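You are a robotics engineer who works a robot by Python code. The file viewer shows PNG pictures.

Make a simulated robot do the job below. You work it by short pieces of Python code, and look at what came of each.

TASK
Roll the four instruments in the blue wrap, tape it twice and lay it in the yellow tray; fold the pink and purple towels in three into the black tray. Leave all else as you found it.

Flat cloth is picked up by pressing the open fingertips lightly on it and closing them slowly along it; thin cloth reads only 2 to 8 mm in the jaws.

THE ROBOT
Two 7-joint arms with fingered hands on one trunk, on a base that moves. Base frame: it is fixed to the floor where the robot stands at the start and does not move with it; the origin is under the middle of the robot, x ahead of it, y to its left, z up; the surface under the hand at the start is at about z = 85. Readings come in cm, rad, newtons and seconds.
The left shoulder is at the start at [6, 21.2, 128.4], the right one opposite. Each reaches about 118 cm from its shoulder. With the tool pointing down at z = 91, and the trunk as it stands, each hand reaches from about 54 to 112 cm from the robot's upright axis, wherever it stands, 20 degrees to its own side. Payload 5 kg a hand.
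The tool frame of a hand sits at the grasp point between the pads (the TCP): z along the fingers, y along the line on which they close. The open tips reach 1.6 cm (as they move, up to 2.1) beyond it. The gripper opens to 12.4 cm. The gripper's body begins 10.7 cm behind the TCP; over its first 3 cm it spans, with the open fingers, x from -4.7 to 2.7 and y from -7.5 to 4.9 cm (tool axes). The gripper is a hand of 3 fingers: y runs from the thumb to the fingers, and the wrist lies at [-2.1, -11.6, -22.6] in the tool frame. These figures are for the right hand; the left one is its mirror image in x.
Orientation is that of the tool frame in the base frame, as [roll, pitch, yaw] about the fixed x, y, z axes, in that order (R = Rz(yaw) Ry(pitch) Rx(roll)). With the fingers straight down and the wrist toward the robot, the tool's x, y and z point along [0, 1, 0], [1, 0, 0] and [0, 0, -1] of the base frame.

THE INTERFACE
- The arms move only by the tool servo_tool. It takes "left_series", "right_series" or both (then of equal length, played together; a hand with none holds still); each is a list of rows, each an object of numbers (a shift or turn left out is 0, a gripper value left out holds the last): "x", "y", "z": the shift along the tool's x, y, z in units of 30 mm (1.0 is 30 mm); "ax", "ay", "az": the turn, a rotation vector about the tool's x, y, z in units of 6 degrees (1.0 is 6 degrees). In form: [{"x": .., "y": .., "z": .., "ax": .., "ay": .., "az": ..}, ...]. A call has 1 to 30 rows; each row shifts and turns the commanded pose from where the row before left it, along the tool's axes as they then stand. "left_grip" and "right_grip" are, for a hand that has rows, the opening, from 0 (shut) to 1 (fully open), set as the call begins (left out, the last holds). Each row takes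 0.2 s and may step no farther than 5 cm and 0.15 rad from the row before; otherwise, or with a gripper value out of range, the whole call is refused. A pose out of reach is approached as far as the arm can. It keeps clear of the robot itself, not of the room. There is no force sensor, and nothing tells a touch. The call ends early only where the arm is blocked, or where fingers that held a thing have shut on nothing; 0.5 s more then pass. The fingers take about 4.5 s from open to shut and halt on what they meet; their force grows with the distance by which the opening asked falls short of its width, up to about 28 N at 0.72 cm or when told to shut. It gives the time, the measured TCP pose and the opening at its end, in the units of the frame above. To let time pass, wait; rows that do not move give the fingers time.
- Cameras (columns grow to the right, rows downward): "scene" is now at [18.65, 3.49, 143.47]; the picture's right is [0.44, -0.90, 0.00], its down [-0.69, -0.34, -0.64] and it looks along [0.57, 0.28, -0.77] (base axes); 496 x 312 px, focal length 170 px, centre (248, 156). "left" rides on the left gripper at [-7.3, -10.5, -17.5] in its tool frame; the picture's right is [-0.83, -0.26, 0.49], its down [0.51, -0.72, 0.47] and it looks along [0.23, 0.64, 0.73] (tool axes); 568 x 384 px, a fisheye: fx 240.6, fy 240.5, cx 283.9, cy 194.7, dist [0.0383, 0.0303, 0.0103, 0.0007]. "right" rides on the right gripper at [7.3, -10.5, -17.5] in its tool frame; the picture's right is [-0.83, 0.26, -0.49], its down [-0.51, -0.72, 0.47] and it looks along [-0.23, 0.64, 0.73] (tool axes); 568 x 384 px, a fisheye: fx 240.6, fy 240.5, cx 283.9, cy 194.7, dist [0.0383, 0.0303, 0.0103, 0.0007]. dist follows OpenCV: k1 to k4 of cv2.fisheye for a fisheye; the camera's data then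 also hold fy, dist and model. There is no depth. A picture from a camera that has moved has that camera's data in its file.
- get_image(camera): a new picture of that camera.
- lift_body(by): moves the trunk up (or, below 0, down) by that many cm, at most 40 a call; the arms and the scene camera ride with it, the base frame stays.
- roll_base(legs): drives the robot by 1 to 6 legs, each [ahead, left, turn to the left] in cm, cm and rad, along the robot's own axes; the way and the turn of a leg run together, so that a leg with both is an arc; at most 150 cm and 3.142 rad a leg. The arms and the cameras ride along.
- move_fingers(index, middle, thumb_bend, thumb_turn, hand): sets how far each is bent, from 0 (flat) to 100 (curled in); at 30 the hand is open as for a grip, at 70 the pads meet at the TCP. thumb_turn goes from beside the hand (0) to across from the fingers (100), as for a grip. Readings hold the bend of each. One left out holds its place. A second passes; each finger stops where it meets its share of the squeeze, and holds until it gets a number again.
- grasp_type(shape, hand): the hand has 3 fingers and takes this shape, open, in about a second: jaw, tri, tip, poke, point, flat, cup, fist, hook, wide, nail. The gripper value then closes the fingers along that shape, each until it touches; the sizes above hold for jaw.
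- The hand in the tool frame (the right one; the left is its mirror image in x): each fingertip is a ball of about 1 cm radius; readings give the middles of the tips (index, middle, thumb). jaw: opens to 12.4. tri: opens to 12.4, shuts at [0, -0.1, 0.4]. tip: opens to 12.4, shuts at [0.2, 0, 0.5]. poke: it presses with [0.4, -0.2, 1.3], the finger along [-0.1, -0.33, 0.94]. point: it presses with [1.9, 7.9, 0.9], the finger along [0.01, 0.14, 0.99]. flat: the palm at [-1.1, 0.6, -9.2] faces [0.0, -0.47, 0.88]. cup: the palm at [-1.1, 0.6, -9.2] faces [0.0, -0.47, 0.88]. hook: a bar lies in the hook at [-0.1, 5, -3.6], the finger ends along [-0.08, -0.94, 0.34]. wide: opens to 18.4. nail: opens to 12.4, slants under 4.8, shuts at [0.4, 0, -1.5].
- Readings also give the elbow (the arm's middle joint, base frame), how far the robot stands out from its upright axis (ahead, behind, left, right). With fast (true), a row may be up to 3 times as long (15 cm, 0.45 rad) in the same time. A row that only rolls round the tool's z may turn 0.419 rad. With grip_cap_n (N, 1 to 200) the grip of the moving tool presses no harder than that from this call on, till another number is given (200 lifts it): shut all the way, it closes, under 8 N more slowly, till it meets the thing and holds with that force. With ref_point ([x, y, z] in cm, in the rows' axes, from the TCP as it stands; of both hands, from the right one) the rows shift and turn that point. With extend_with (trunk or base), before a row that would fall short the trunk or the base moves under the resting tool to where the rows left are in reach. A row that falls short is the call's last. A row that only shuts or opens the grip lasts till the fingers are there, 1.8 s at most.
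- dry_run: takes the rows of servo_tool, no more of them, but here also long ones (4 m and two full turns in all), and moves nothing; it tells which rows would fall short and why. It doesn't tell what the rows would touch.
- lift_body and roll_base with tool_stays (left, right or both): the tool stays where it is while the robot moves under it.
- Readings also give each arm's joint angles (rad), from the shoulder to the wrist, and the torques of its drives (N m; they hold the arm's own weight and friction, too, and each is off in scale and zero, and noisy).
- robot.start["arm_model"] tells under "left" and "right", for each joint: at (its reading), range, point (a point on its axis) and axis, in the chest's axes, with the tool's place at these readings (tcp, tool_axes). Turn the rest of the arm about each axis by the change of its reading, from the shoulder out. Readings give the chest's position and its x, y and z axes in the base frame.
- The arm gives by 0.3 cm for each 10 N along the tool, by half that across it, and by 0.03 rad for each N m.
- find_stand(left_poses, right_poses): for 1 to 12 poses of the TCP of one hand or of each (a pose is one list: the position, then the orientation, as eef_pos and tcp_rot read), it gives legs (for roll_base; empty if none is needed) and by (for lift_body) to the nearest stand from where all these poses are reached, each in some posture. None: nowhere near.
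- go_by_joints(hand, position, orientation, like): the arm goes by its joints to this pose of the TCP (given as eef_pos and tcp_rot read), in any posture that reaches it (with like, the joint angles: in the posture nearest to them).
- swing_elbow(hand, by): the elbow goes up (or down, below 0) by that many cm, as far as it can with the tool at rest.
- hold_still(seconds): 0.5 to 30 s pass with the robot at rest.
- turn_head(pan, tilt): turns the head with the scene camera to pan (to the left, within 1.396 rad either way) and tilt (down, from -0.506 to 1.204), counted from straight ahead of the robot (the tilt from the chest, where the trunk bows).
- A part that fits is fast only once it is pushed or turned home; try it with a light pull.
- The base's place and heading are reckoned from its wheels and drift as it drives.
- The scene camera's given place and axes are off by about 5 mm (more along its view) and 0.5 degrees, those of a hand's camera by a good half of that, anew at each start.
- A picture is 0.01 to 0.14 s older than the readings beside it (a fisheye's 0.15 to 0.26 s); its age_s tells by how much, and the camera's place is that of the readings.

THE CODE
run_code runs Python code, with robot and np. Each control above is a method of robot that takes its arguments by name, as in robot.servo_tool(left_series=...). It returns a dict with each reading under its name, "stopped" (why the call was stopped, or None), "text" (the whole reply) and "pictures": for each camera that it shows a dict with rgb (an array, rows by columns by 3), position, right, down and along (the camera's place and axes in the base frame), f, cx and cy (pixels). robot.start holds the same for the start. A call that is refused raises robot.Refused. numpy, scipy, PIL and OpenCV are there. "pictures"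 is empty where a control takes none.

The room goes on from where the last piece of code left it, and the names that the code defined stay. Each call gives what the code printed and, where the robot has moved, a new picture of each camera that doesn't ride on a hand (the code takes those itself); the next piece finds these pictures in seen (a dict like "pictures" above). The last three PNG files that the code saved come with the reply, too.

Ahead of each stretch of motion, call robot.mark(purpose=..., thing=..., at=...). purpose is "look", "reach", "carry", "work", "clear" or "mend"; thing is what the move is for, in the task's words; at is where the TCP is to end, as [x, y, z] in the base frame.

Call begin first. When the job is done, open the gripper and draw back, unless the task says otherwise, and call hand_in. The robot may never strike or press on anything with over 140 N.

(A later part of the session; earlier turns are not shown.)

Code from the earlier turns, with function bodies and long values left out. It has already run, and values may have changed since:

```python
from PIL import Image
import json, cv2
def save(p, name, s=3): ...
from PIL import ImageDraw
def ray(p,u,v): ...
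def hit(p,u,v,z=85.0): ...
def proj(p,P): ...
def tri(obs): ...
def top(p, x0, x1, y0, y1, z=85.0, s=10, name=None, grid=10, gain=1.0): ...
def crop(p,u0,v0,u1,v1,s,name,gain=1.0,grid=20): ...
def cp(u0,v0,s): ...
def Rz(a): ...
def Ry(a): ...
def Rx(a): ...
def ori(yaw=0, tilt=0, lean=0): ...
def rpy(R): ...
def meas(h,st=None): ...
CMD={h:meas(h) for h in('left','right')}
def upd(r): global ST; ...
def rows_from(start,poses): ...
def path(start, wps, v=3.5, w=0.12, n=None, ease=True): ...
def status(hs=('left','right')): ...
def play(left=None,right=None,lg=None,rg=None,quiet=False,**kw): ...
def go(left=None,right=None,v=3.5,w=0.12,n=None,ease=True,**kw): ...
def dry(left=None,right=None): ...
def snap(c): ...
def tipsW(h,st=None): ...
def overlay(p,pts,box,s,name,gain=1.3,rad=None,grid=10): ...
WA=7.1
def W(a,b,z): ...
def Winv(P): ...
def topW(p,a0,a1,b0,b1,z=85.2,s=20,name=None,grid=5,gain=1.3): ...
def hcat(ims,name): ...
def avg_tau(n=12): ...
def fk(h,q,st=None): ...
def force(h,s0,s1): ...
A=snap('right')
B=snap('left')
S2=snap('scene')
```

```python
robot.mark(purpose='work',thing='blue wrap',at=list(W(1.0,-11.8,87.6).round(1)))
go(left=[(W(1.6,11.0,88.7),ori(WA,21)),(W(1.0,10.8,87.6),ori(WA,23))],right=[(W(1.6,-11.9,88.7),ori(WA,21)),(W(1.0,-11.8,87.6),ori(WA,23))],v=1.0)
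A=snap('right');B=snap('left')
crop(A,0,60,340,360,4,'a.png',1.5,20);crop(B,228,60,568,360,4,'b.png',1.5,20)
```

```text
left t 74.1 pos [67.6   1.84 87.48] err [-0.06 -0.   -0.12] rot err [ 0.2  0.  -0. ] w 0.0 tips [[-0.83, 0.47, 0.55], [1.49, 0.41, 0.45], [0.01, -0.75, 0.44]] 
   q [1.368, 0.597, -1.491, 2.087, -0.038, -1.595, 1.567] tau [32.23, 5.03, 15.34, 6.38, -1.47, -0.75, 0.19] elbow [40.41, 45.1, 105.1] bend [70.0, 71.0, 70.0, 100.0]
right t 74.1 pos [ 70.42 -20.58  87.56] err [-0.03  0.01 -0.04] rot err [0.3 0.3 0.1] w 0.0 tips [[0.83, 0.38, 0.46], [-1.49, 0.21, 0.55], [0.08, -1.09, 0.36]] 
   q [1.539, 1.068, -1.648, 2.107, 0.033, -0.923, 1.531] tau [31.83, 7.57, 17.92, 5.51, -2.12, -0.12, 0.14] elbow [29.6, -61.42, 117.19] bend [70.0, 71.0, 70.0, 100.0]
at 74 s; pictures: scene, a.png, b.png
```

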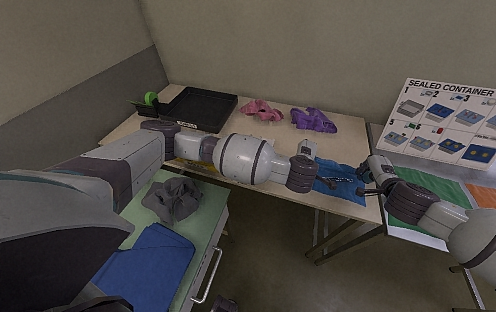

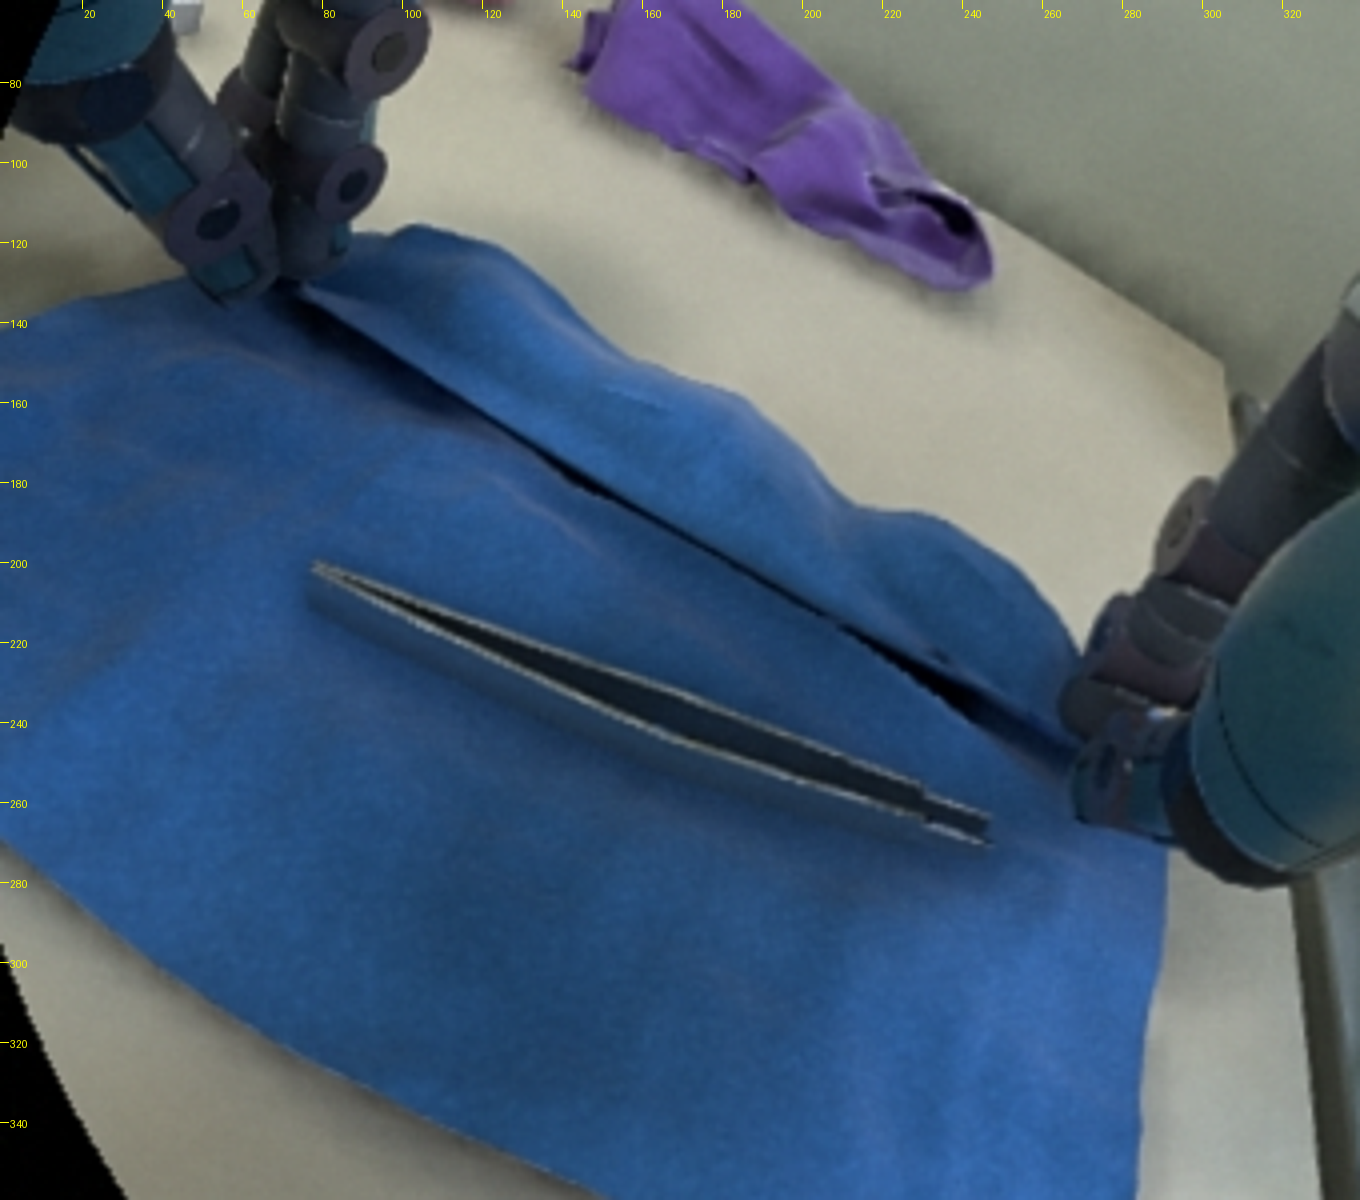

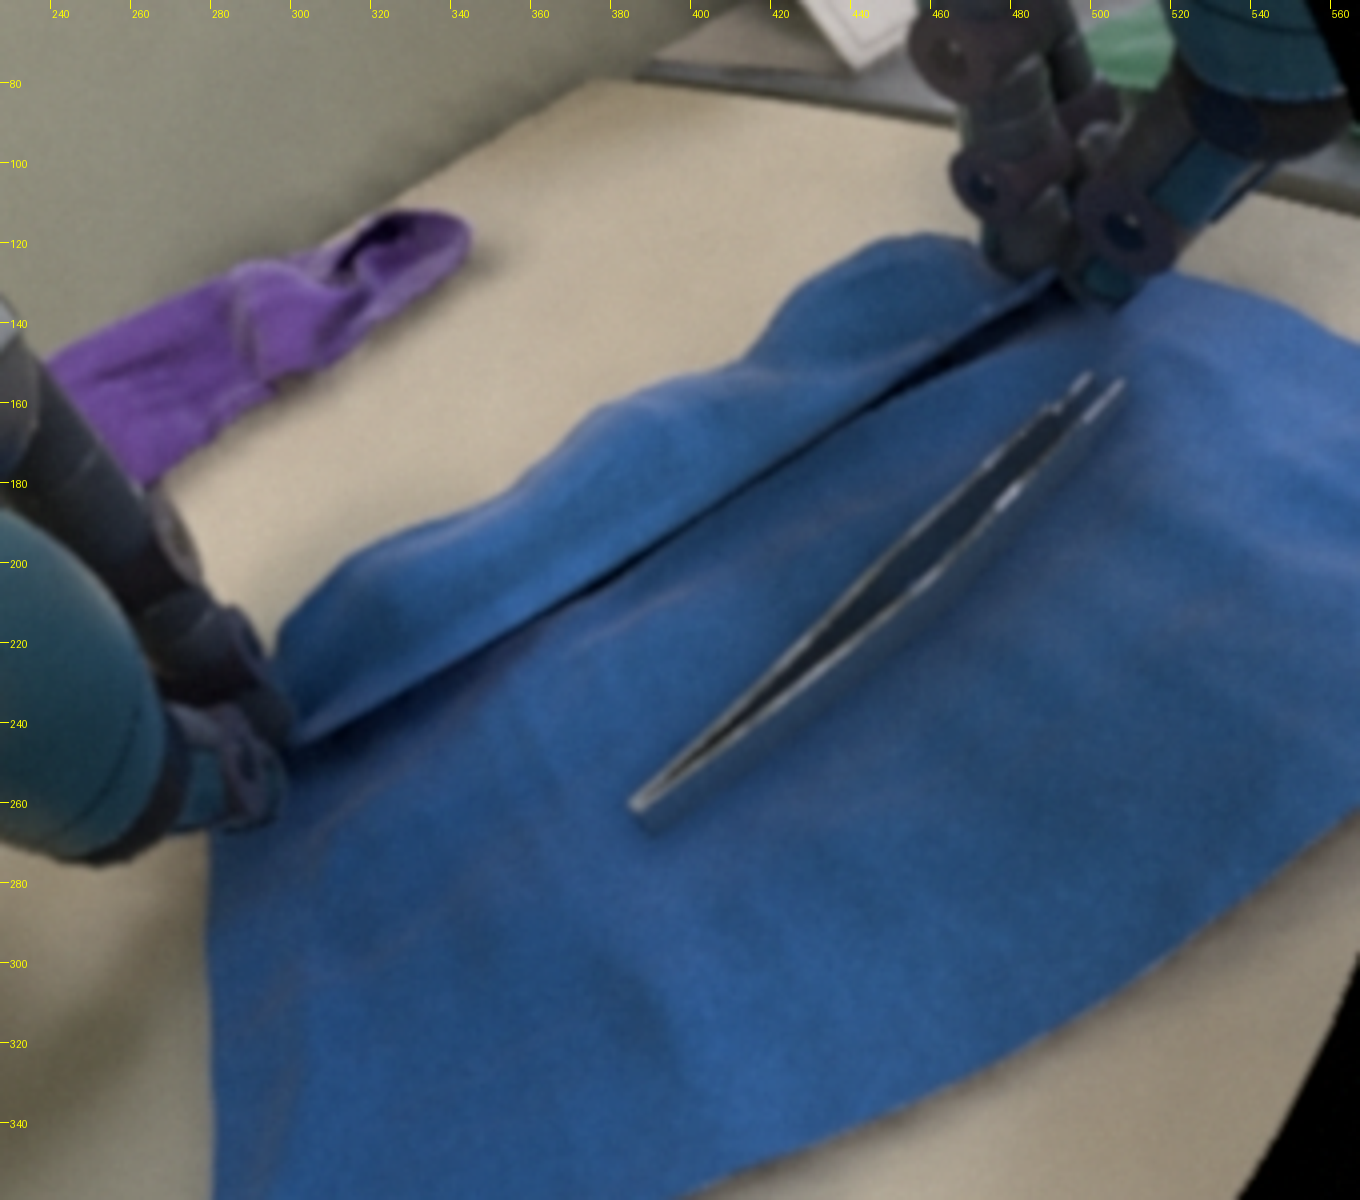

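```python
robot.mark(purpose='clear',thing='blue wrap',at=list(W(0,-12,93).round(1)))
play(left=[(W(0.8,10.7,87.7),ori(WA,23))]*4,right=[(W(0.8,-11.7,87.7),ori(WA,23))]*4,lg=0.17,rg=0.17,quiet=True)
A0=snap('right');B0=snap('left')
go(left=[(W(0.0,11.2,90),ori(WA,20)),(W(-1,14,94),ori(WA,12))],right=[(W(0,-11.7,90),ori(WA,20)),(W(-1.5,-9,94),ori(WA,10))],v=2.0,rg=0.25)
A=snap('right');B=snap('left')
crop(A0,0,60,340,360,3,'c.png',1.5,20)
crop(A,0,100,340,384,4,'a.png',1.5,20);crop(B,228,100,568,384,4,'b.png',1.5,20)
```

```text
left t 77.0 pos [65.27  4.77 93.86] err [-0.01  0.   -0.14] rot err [ 0.1  0.2 -0. ] w 2.09 tips [[-0.8, 2.02, 0.47], [1.55, 2.09, 0.48], [0.02, -2.16, 0.38]] 
   q [1.435, 0.668, -1.344, 2.194, 0.305, -1.667, 1.463] tau [32.63, 4.04, 16.88, 5.87, -1.25, 0.15, 0.24] elbow [40.61, 48.1, 108.8] bend [63.0, 63.0, 63.0, 100.0]
right t 77.0 pos [ 67.59 -18.19  93.9 ] err [-0.03 -0.07 -0.1 ] rot err [-0.1 -0.2  0.2] w 3.02 tips [[0.82, 2.43, 0.46], [-1.63, 2.52, 0.44], [0.04, -2.71, 0.41]] 
   q [1.731, 1.047, -1.639, 2.187, 0.51, -1.079, 1.307] tau [33.73, 3.13, 18.22, 5.64, -1.69, 0.39, 0.31] elbow [32.2, -60.79, 121.69] bend [60.0, 60.0, 60.0, 100.0]
at 77 s; pictures: scene, c.png, a.png, b.png
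```

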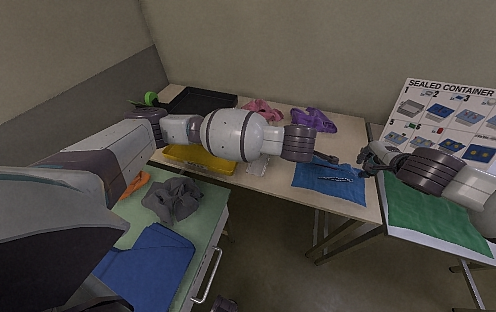

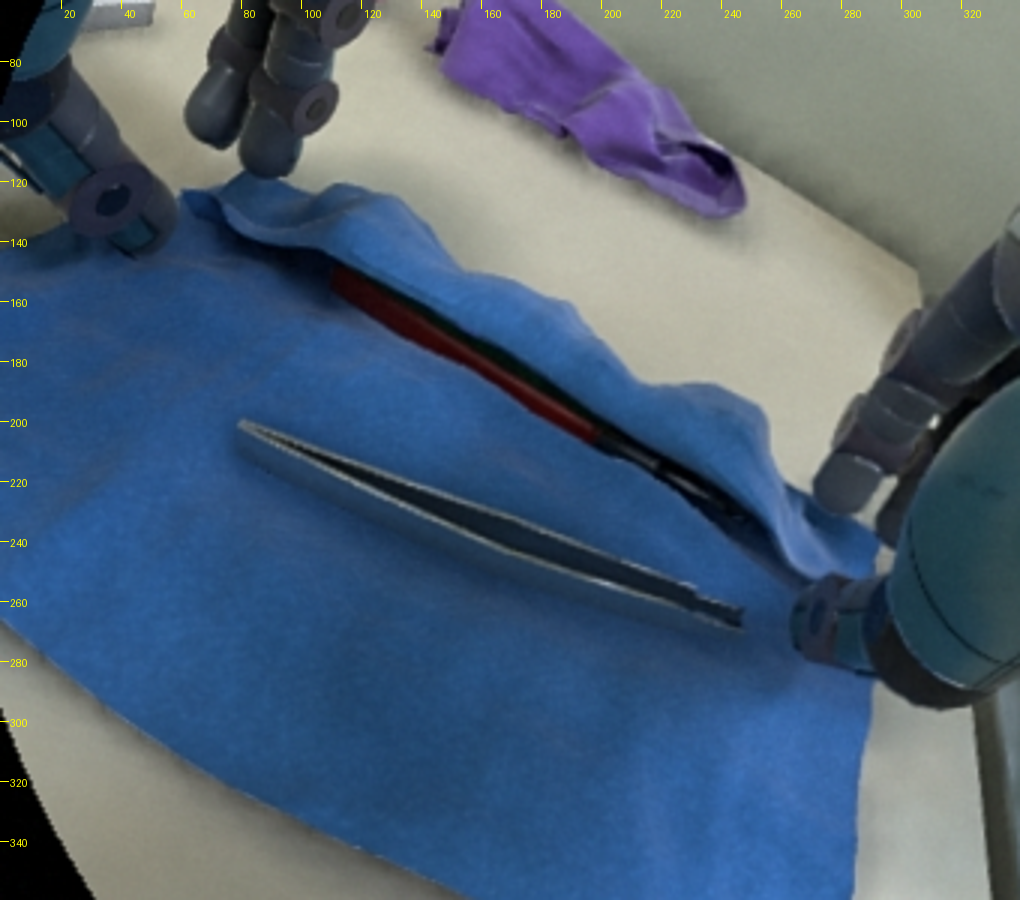

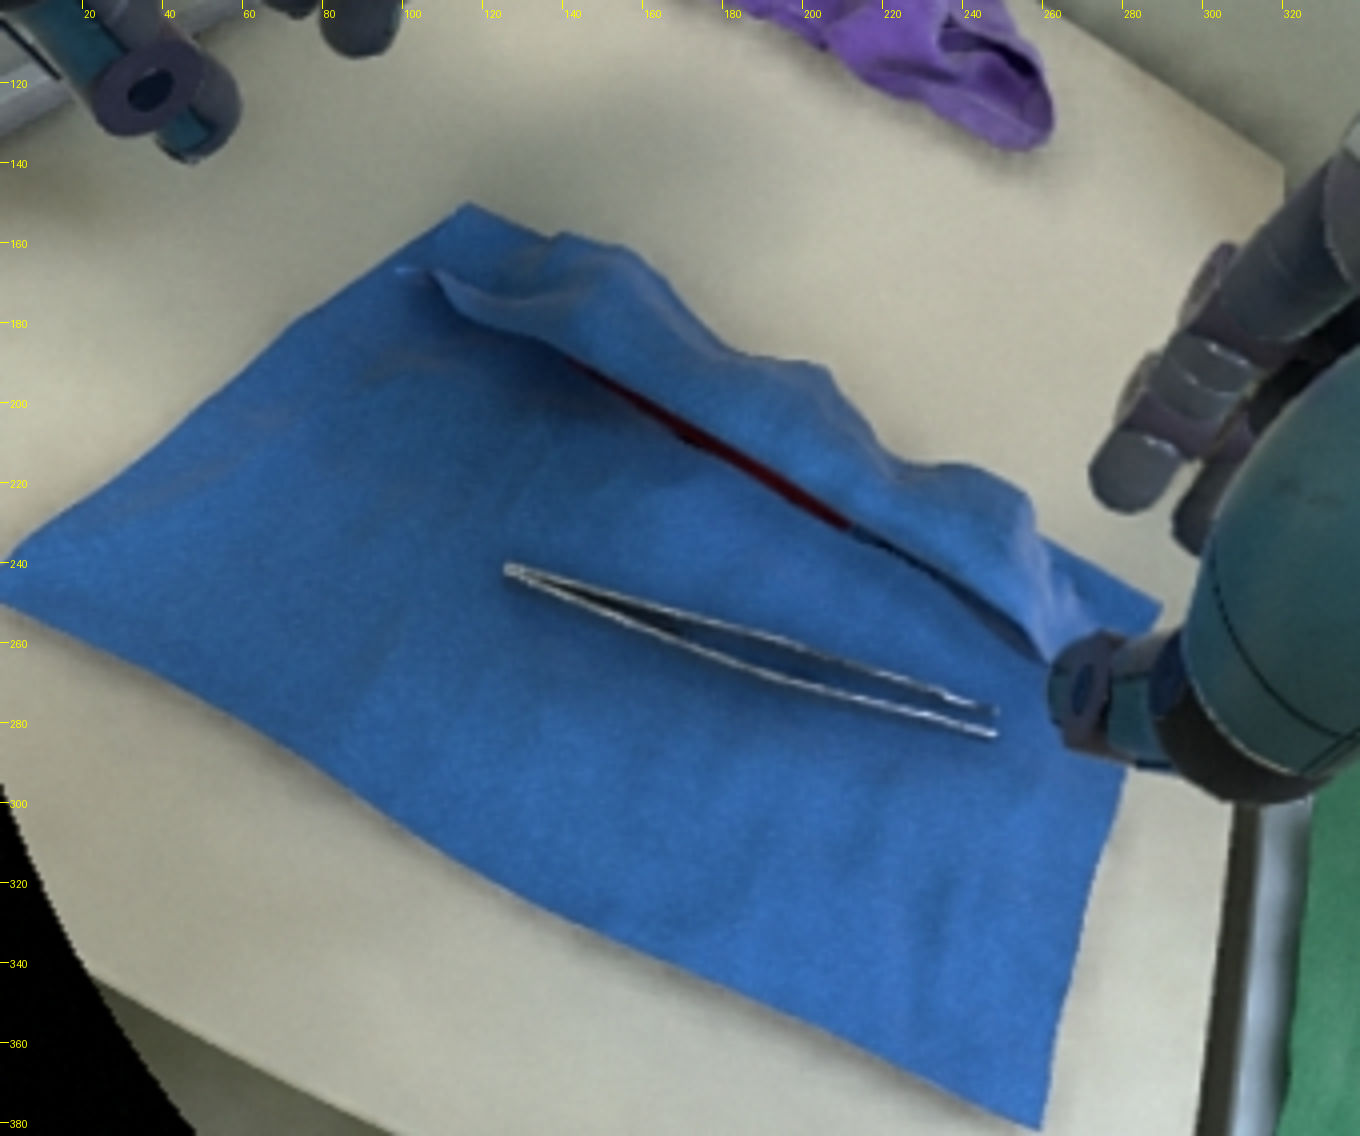

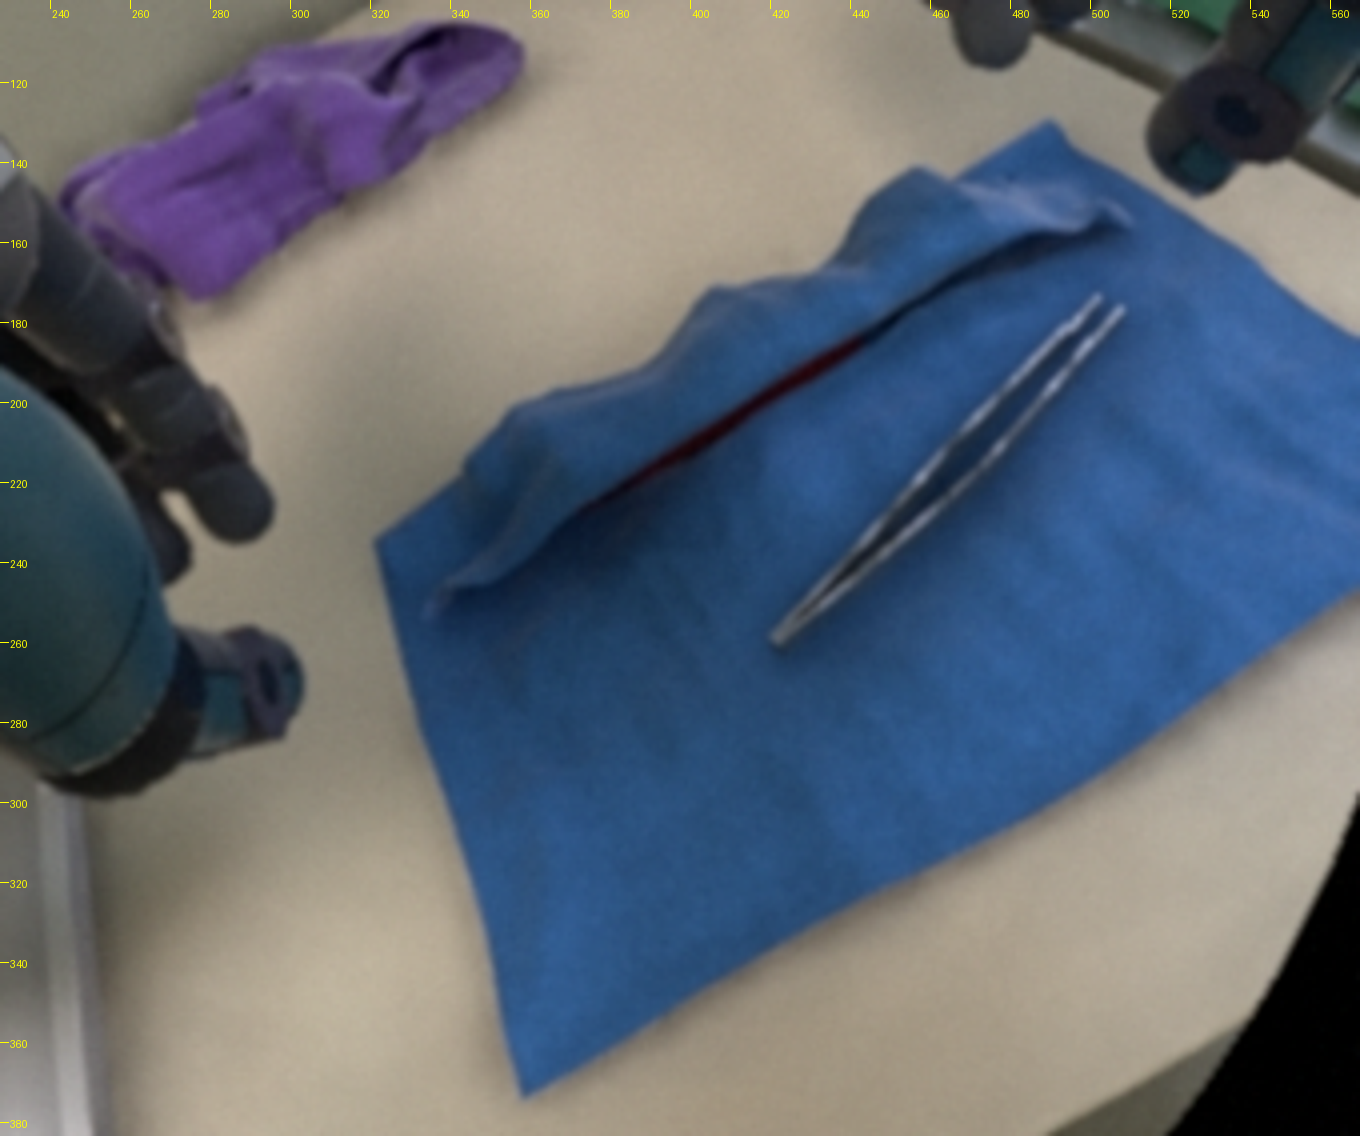

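```python
hcat([topW(A,-16,14,-18,18,z=85.3),topW(B,-16,14,-18,18,z=85.3)],'c.png')
crop(A,70,135,190,225,10,'a.png',1.9,10);crop(B,420,115,540,205,10,'b.png',1.9,10)
```

```text
at 77 s; pictures: c.png, a.png, b.png
```

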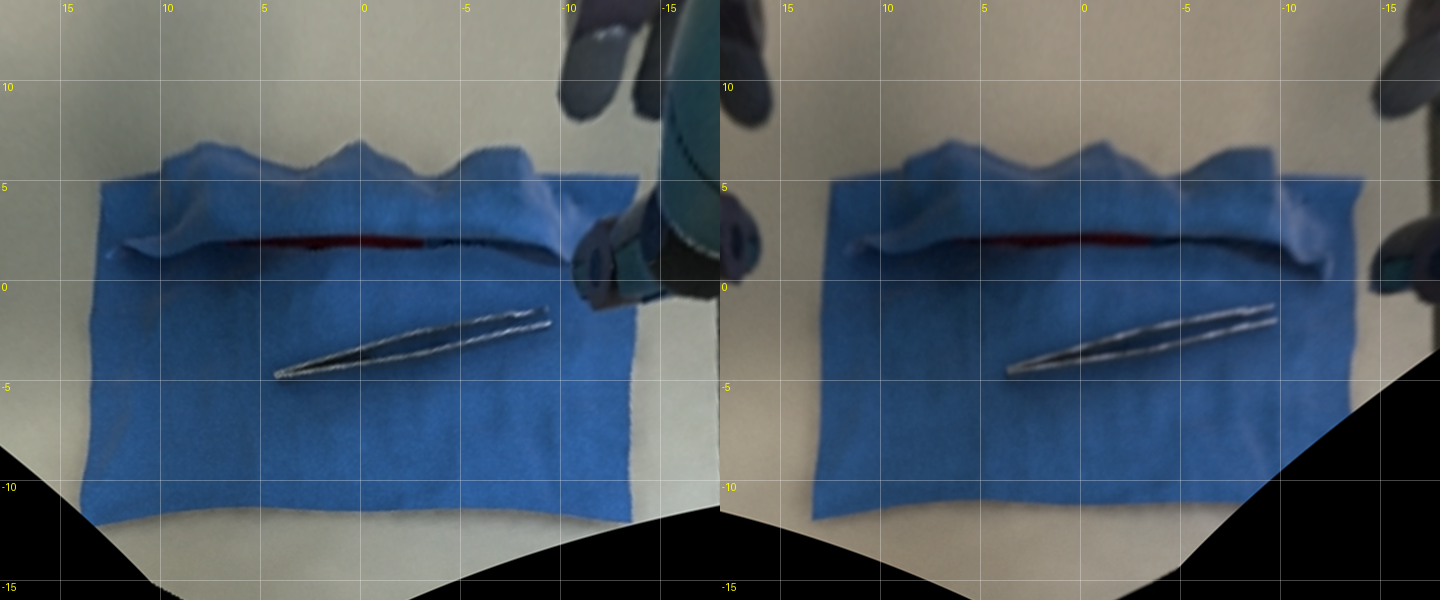

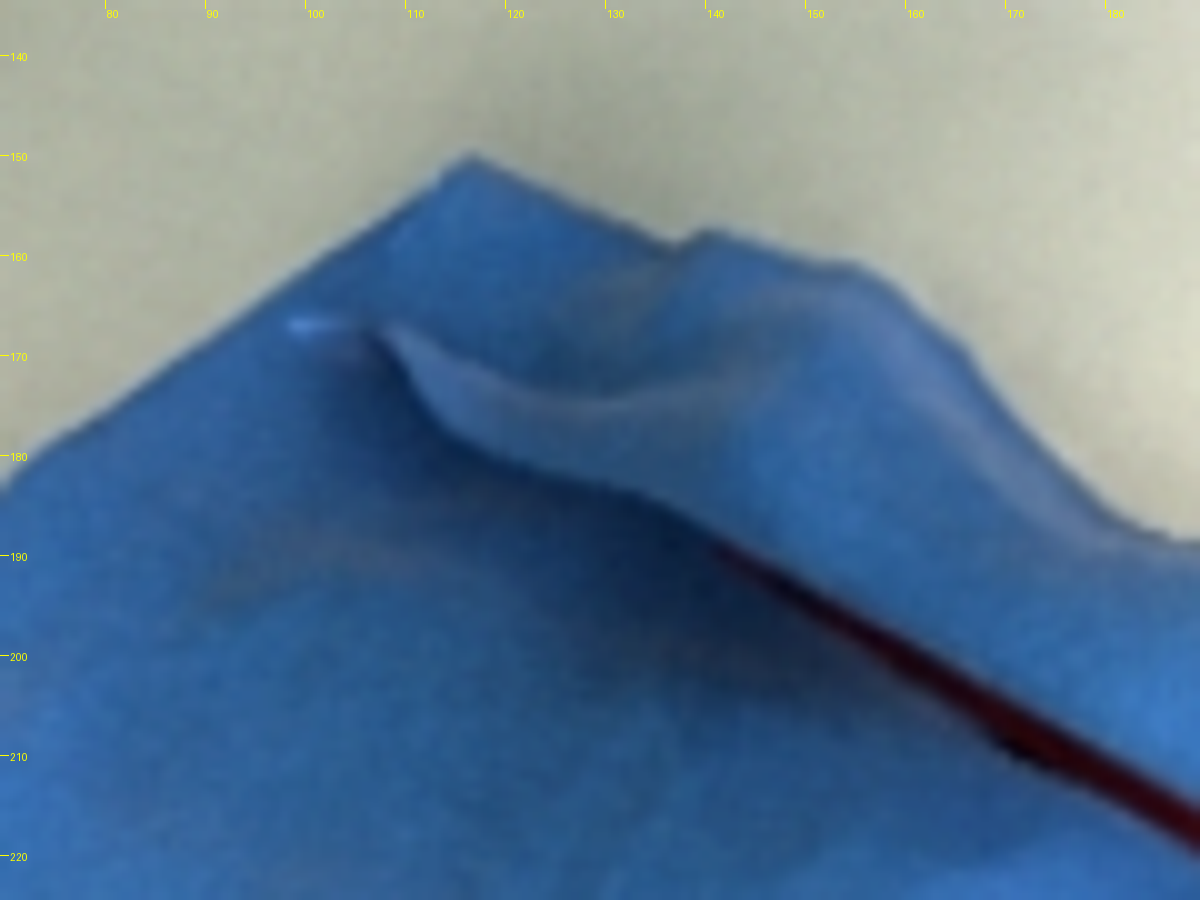

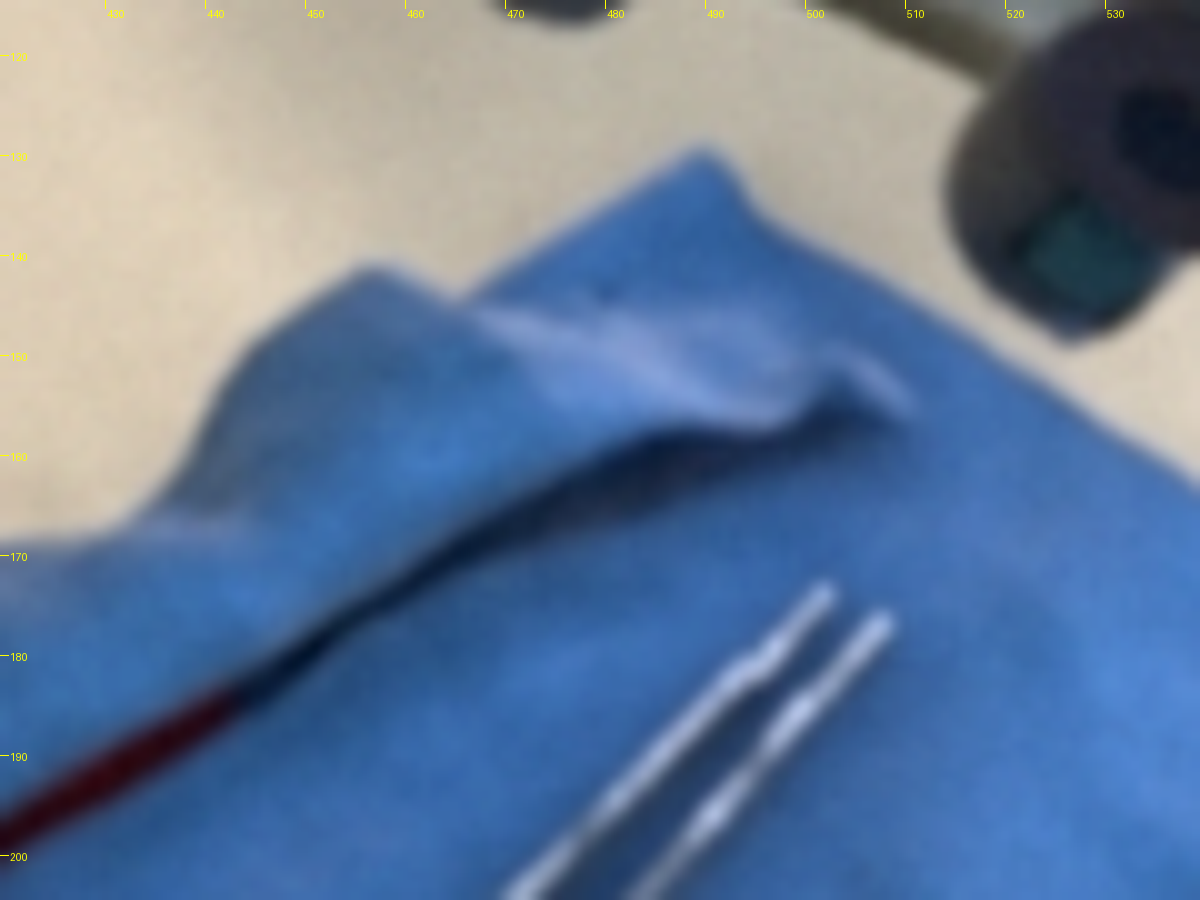

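```python
def camW(h,p,R_): return Winv(p+R_@np.array([7.3 if h=='right' else -7.3,-10.5,-17.5]))
Lpark=(W(3,23,94),ori(WA-35,15))
print(camW('left',*Lpark))
g=W(-3.5,-1.9,86.85);Rg=ori(WA+12.4,-0.5)
print(camW('right',g,Rg))
robot.mark(purpose='mend',thing='tweezers',at=list(g.round(1)))
go(left=[Lpark],right=[(g+[0,-1,4.5],ori(WA+10,1)),(g+[0,0,2],Rg),(g,Rg)],v=2.2,rg=0.21)
A=snap('right');B=snap('left')
crop(A,130,130,400,350,4,'a.png',1.5,20);save(B,'b.png',2)
```

```text
[-13.20534182  25.435448   108.18610199]
[-15.17308444   3.00786572 104.44096228]
left t 79.0 pos [68.13 14.16 93.86] err [-0.   -0.03 -0.14] rot err [ 0.1  0.2 -0.1] w 2.09 tips [[-0.8, 2.02, 0.47], [1.55, 2.09, 0.48], [0.02, -2.16, 0.38]] 
   q [1.506, 1.054, -1.393, 2.136, 0.604, -0.798, 0.878] tau [28.94, 9.36, 18.03, 4.01, -0.77, 0.76, 0.33] elbow [30.21, 60.99, 117.01] bend [63.0, 63.0, 63.0, 100.0]
right t 79.0 pos [ 64.76 -11.35  86.79] err [-0.   -0.03 -0.06] rot err [-0.1 -0.   0.1] w 2.61 tips [[0.77, 2.27, 0.49], [-1.59, 2.36, 0.53], [-0.07, -2.4, 0.51]] 
   q [1.724, 0.902, -1.717, 2.091, 0.679, -1.005, 1.121] tau [36.51, 2.76, 19.82, 5.55, -1.47, 0.69, 0.34] elbow [37.3, -56.51, 119.91] bend [62.0, 62.0, 62.0, 100.0]
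at 79 s; pictures: scene, a.png, b.png
```

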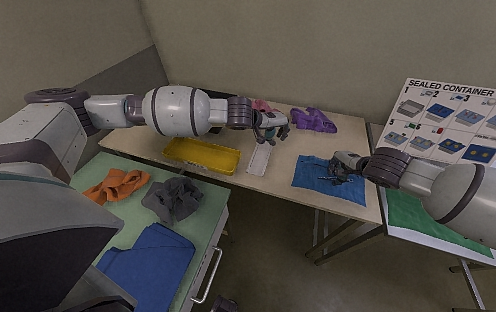

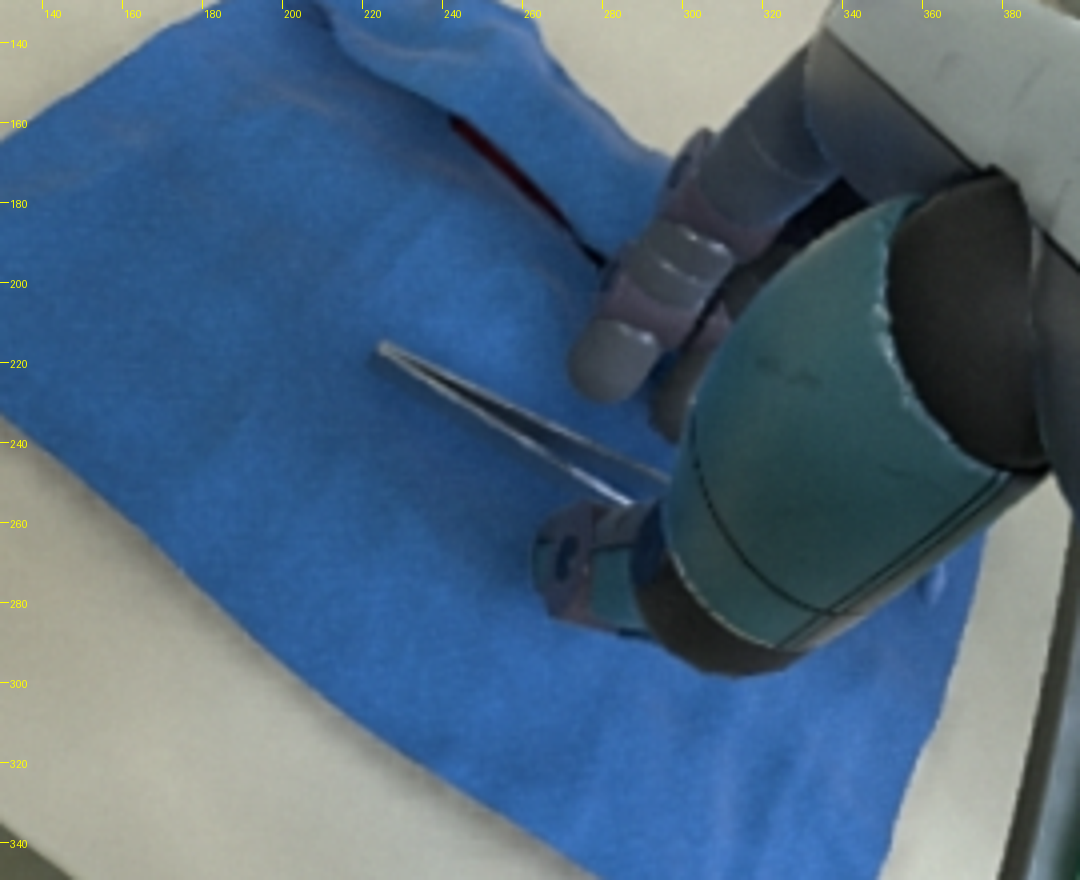

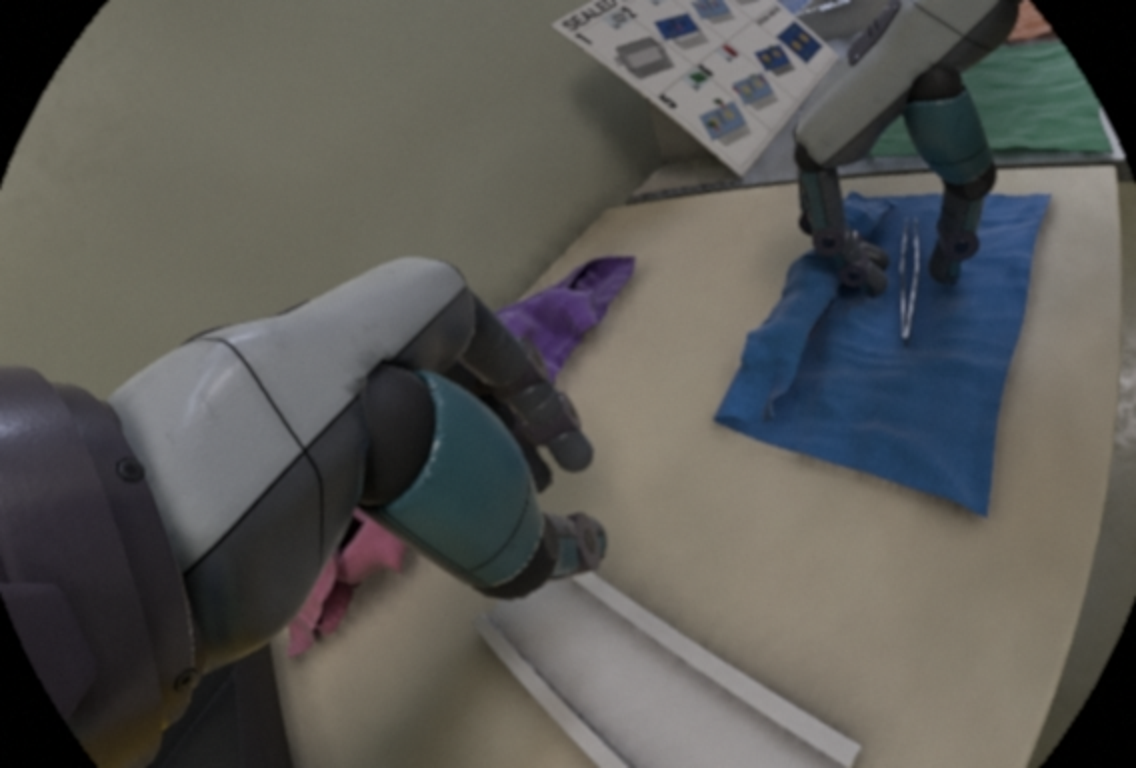

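```python
def planeview(p,O,ux,uy,x0,x1,y0,y1,s=30,name=None,grid=2,gain=1.5):
    # right = ux, down = uy
    xs=x0+(np.arange(int((x1-x0)*s))+.5)/s; ys=y0+(np.arange(int((y1-y0)*s))+.5)/s
    X,Y=np.meshgrid(xs,ys)
    P=np.asarray(O,float)+X[...,None]*np.asarray(ux)+Y[...,None]*np.asarray(uy)
    uv=proj(p,P).astype(np.float32)
    im=np.clip(cv2.remap(p['rgb'],uv[...,0],uv[...,1],cv2.INTER_CUBIC)*float(gain),0,255).astype(np.uint8)
    I=Image.fromarray(im);D=ImageDraw.Draw(I,'RGBA')
    if grid:
        for x in range(int(np.ceil(x0/grid))*grid,int(x1)+1,grid):
            D.line([((x-x0)*s,0),((x-x0)*s,I.height)],fill=(255,255,255,60));D.text(((x-x0)*s+2,2),str(x),fill=(255,255,0,255))
        for y in range(int(np.ceil(y0/grid))*grid,int(y1)+1,grid):
            D.line([(0,(y-y0)*s),(I.width,(y-y0)*s)],fill=(255,255,255,60));D.text((2,(y-y0)*s+1),str(y),fill=(255,255,0,255))
    if name:I.save(name)
    return I
p,R_=meas('right')
planeview(B,p+R_[:,0]*1.0,R_[:,1],R_[:,2],-12,12,-16,5,s=36,name='a.png',gain=1.8)
crop(B,345,80,535,270,6,'b.png',1.7,10)
```

```text
at 79 s; pictures: a.png, b.png
```

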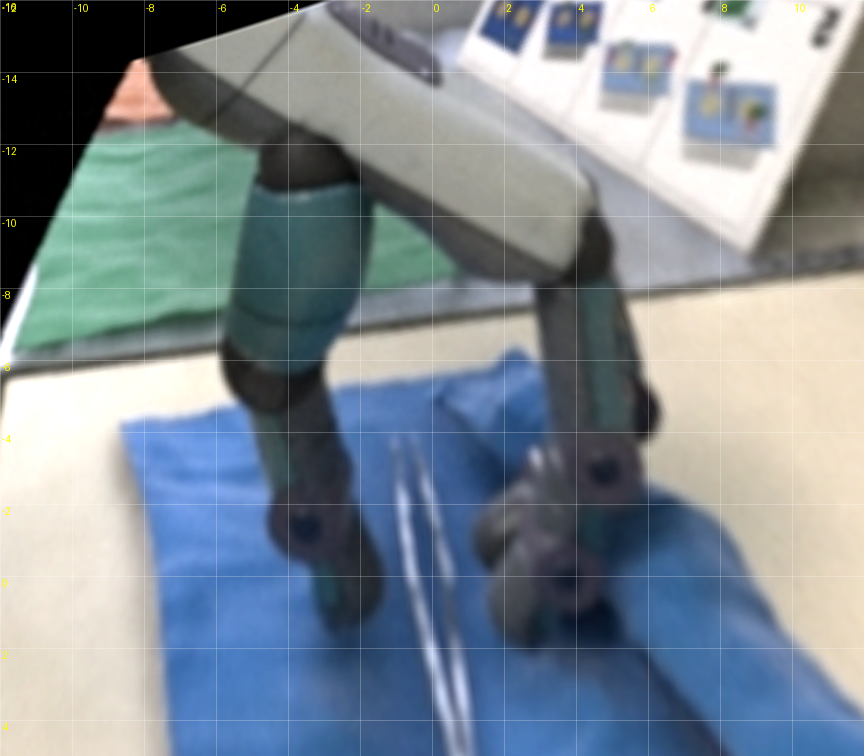

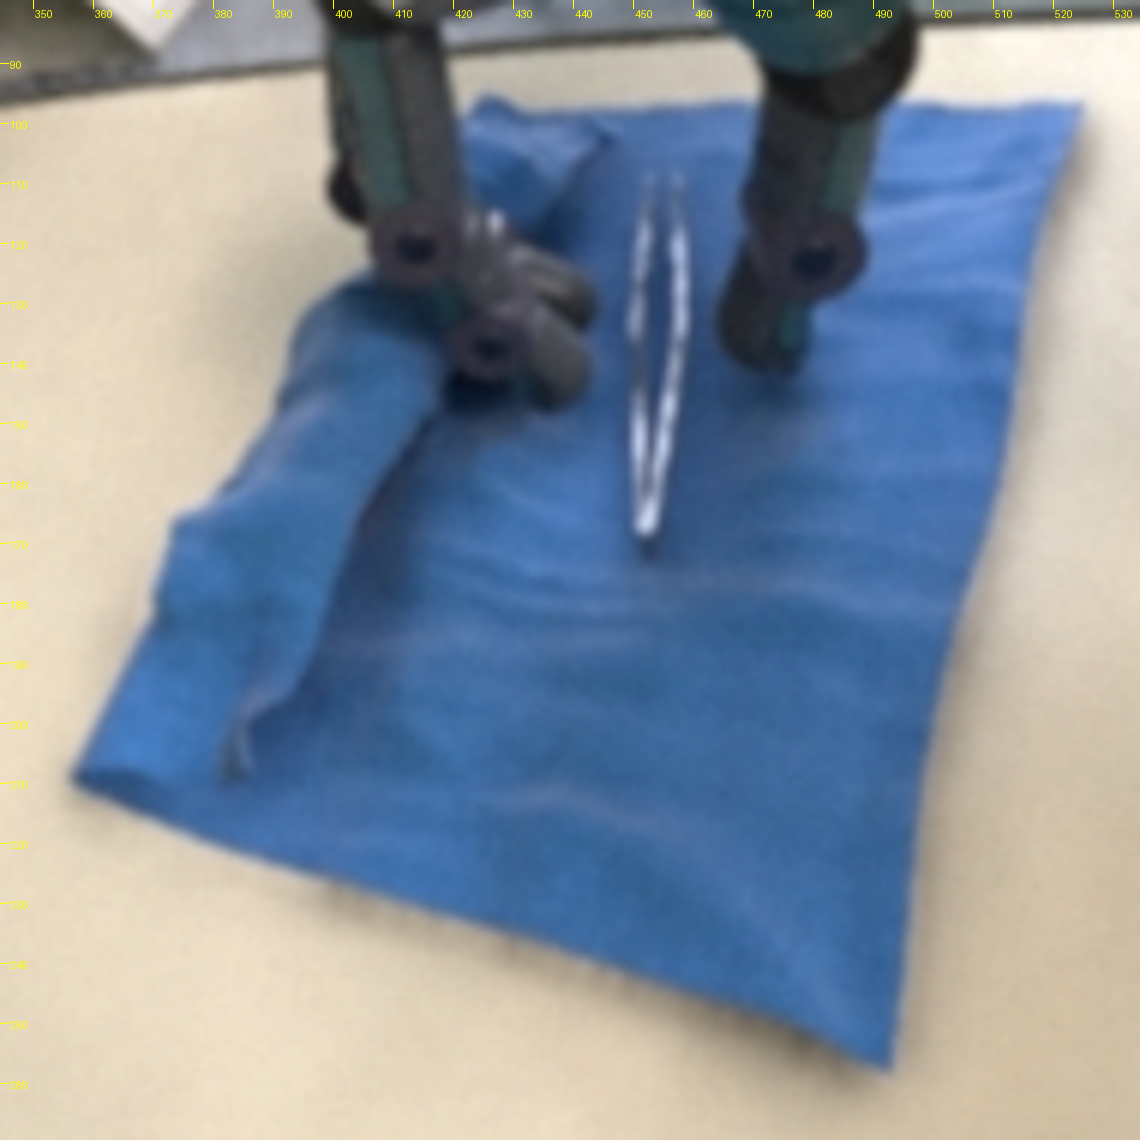

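```python
play(right=[CMD['right']]*2,rg=0,grip_cap_n=9)
tgt=W(-0.45,-0.2,87.6)
robot.mark(purpose='carry',thing='tweezers',at=list(tgt.round(1)))
p0=CMD['right'][0]
go(right=[(p0+[0,0,1.3],ori(WA+10,6)),(tgt+[-0.7,-0.4,0.9],ori(WA+2,24)),(tgt,ori(WA,30))],v=1.5)
A=snap('right');B=snap('left')
crop(A,130,130,400,350,4,'a.png',1.5,20);crop(B,345,80,535,270,6,'b.png',1.7,10)
```

```text
right t 80.8 pos [ 64.78 -11.32  86.84] err [ 0.02 -0.   -0.01] rot err [-0.1 -0.2  0.1] w 0.38 tips [[0.98, 0.83, 0.45], [-1.55, 1.09, 0.36], [-0.03, -1.38, 0.32]] 
   q [1.724, 0.902, -1.717, 2.091, 0.679, -1.005, 1.122] tau [35.87, 2.09, 17.5, 5.18, -1.02, 0.36, 0.16] elbow [37.3, -56.51, 119.91] bend [70.0, 69.0, 68.0, 100.0]
STOPPED stopped in row 6 (right hand): the held thing left the tool; the commanded pose is now the measured one
right t 82.4 pos [66.83 -9.79 88.39] err [-0.75 -0.54  0.79] rot err [-1.1  6.5  2.5] w 0.0 tips [[0.96, 0.5, 0.43], [-1.65, 0.39, 0.39], [-0.07, -0.85, 0.33]] 
   q [1.525, 0.901, -1.653, 2.192, 0.005, -1.145, 1.536] tau [33.25, 4.2, 16.83, 8.71, -2.19, 0.2, 0.31] elbow [35.19, -56.5, 114.01] bend [71.0, 71.0, 71.0, 100.0]
at 82 s; pictures: scene, a.png, b.png
```

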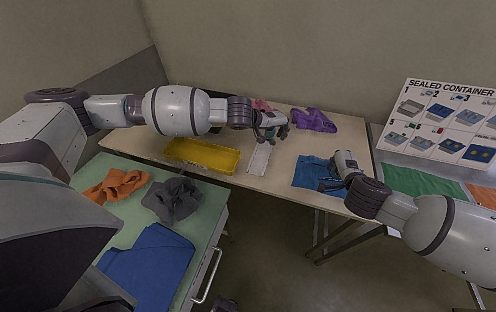

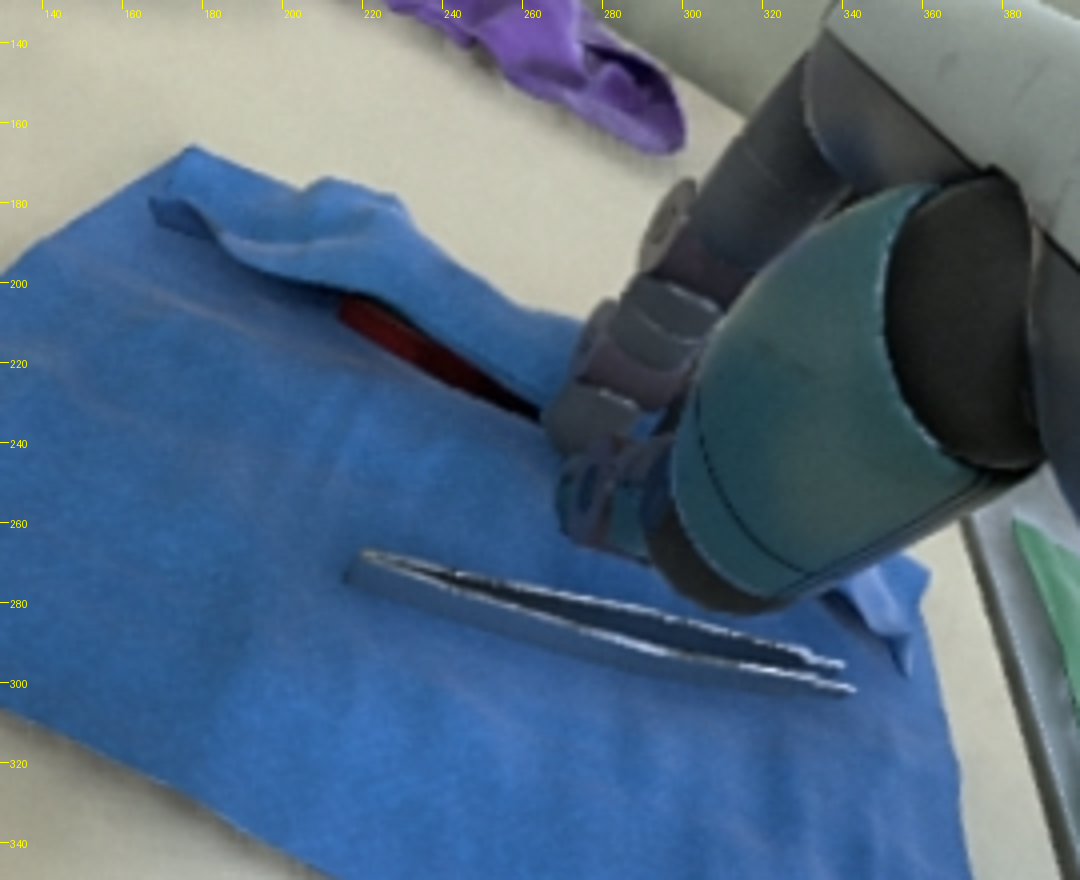

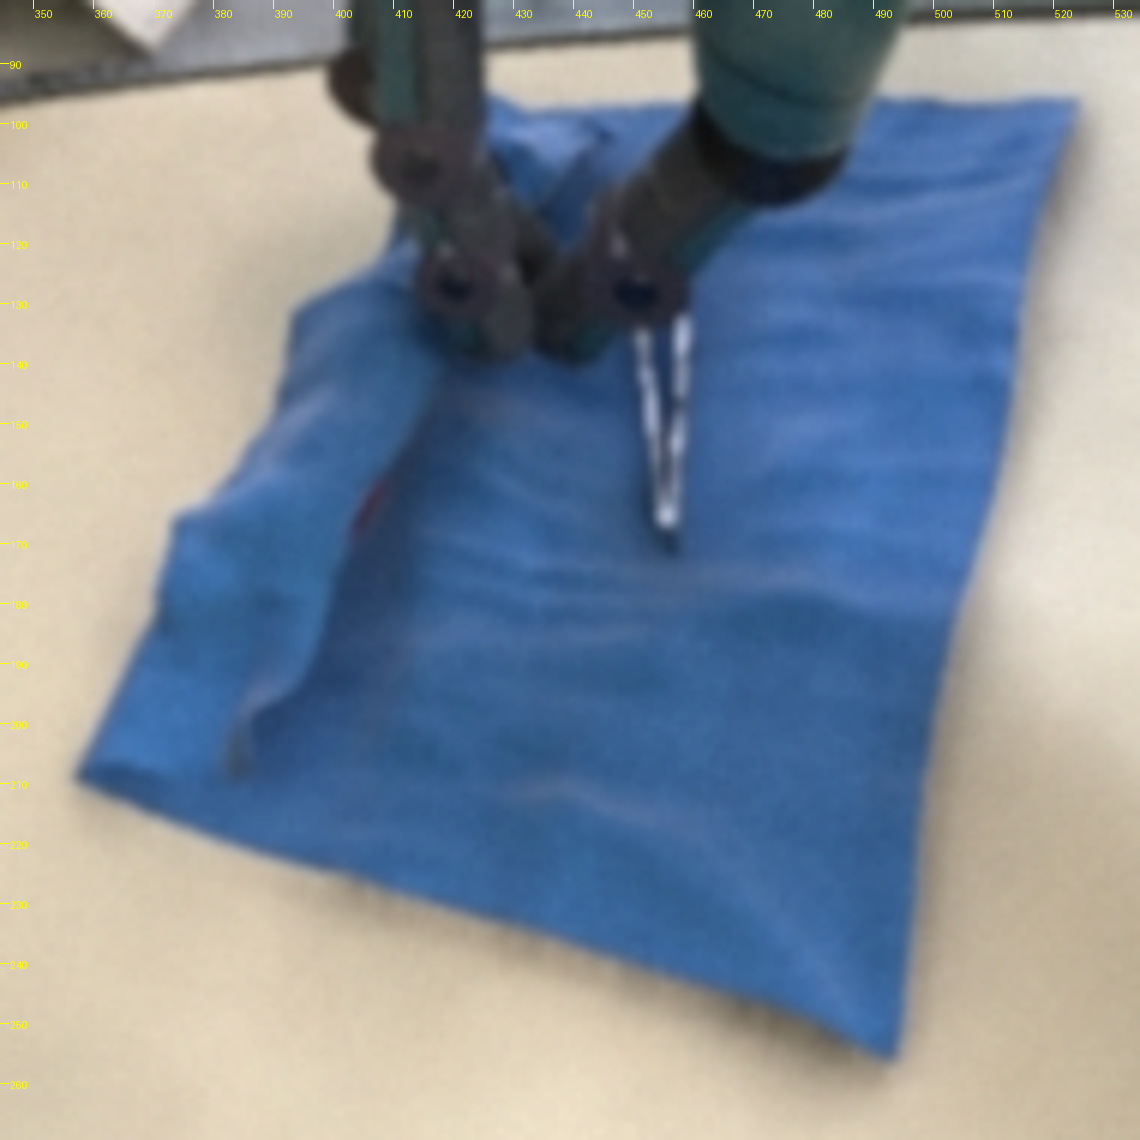

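```python
f=cp(130,130,4)
print('butt',Winv(hit(A,*f(366,555),86.1)).round(2),'tips',Winv(hit(A,*f(843,664),86.0)).round(2),Winv(hit(A,*f(855,689),86.0)).round(2),'mid near leaf',Winv(hit(A,*f(615,640),86.1)).round(2))
print('red near bottom',Winv(hit(A,*f(343,322),85.4)).round(2),Winv(hit(A,*f(470,395),85.4)).round(2))
fb=cp(345,80,6)
for nm,a_,b_ in [('hem corner',f(325,180),fb(175,520)),('fold end',f(193,148),fb(75,775)),('apex end',f(152,202),fb(235,778)),('red butt',f(345,312),fb(358,530))]:
    X,res=tri([(A,*a_),(B,*b_)]);print(nm,Winv(X).round(2),res)
ims=[]
for z in(86.5,87.5,88.5):
    ims.append(np.array(topW(A,-2,10,-15,15,z=z,s=22,gain=1.5)));ims.append(np.array(topW(B,-2,10,-15,15,z=z,s=22,gain=1.7)))
Image.fromarray(np.vstack([np.hstack(ims[i:i+2]) for i in(0,2,4)])).save('a.png')
```

```text
butt [-5.45  3.59 86.1 ] tips [-1.45 -9.2  86.  ] [-2.15 -9.54 86.  ] mid near leaf [-4.33 -2.12 86.1 ]
red near bottom [ 1.61  6.34 85.4 ] [ 1.75  2.56 85.4 ]
hem corner [ 3.45  8.4  88.25] [0.62 0.62]
fold end [ 5.18 12.71 85.15] [0.05 0.05]
apex end [ 1.31 12.03 85.64] [0.03 0.03]
red butt [ 0.7   6.28 86.71] [0.29 0.29]
at 82 s; pictures: a.png
```

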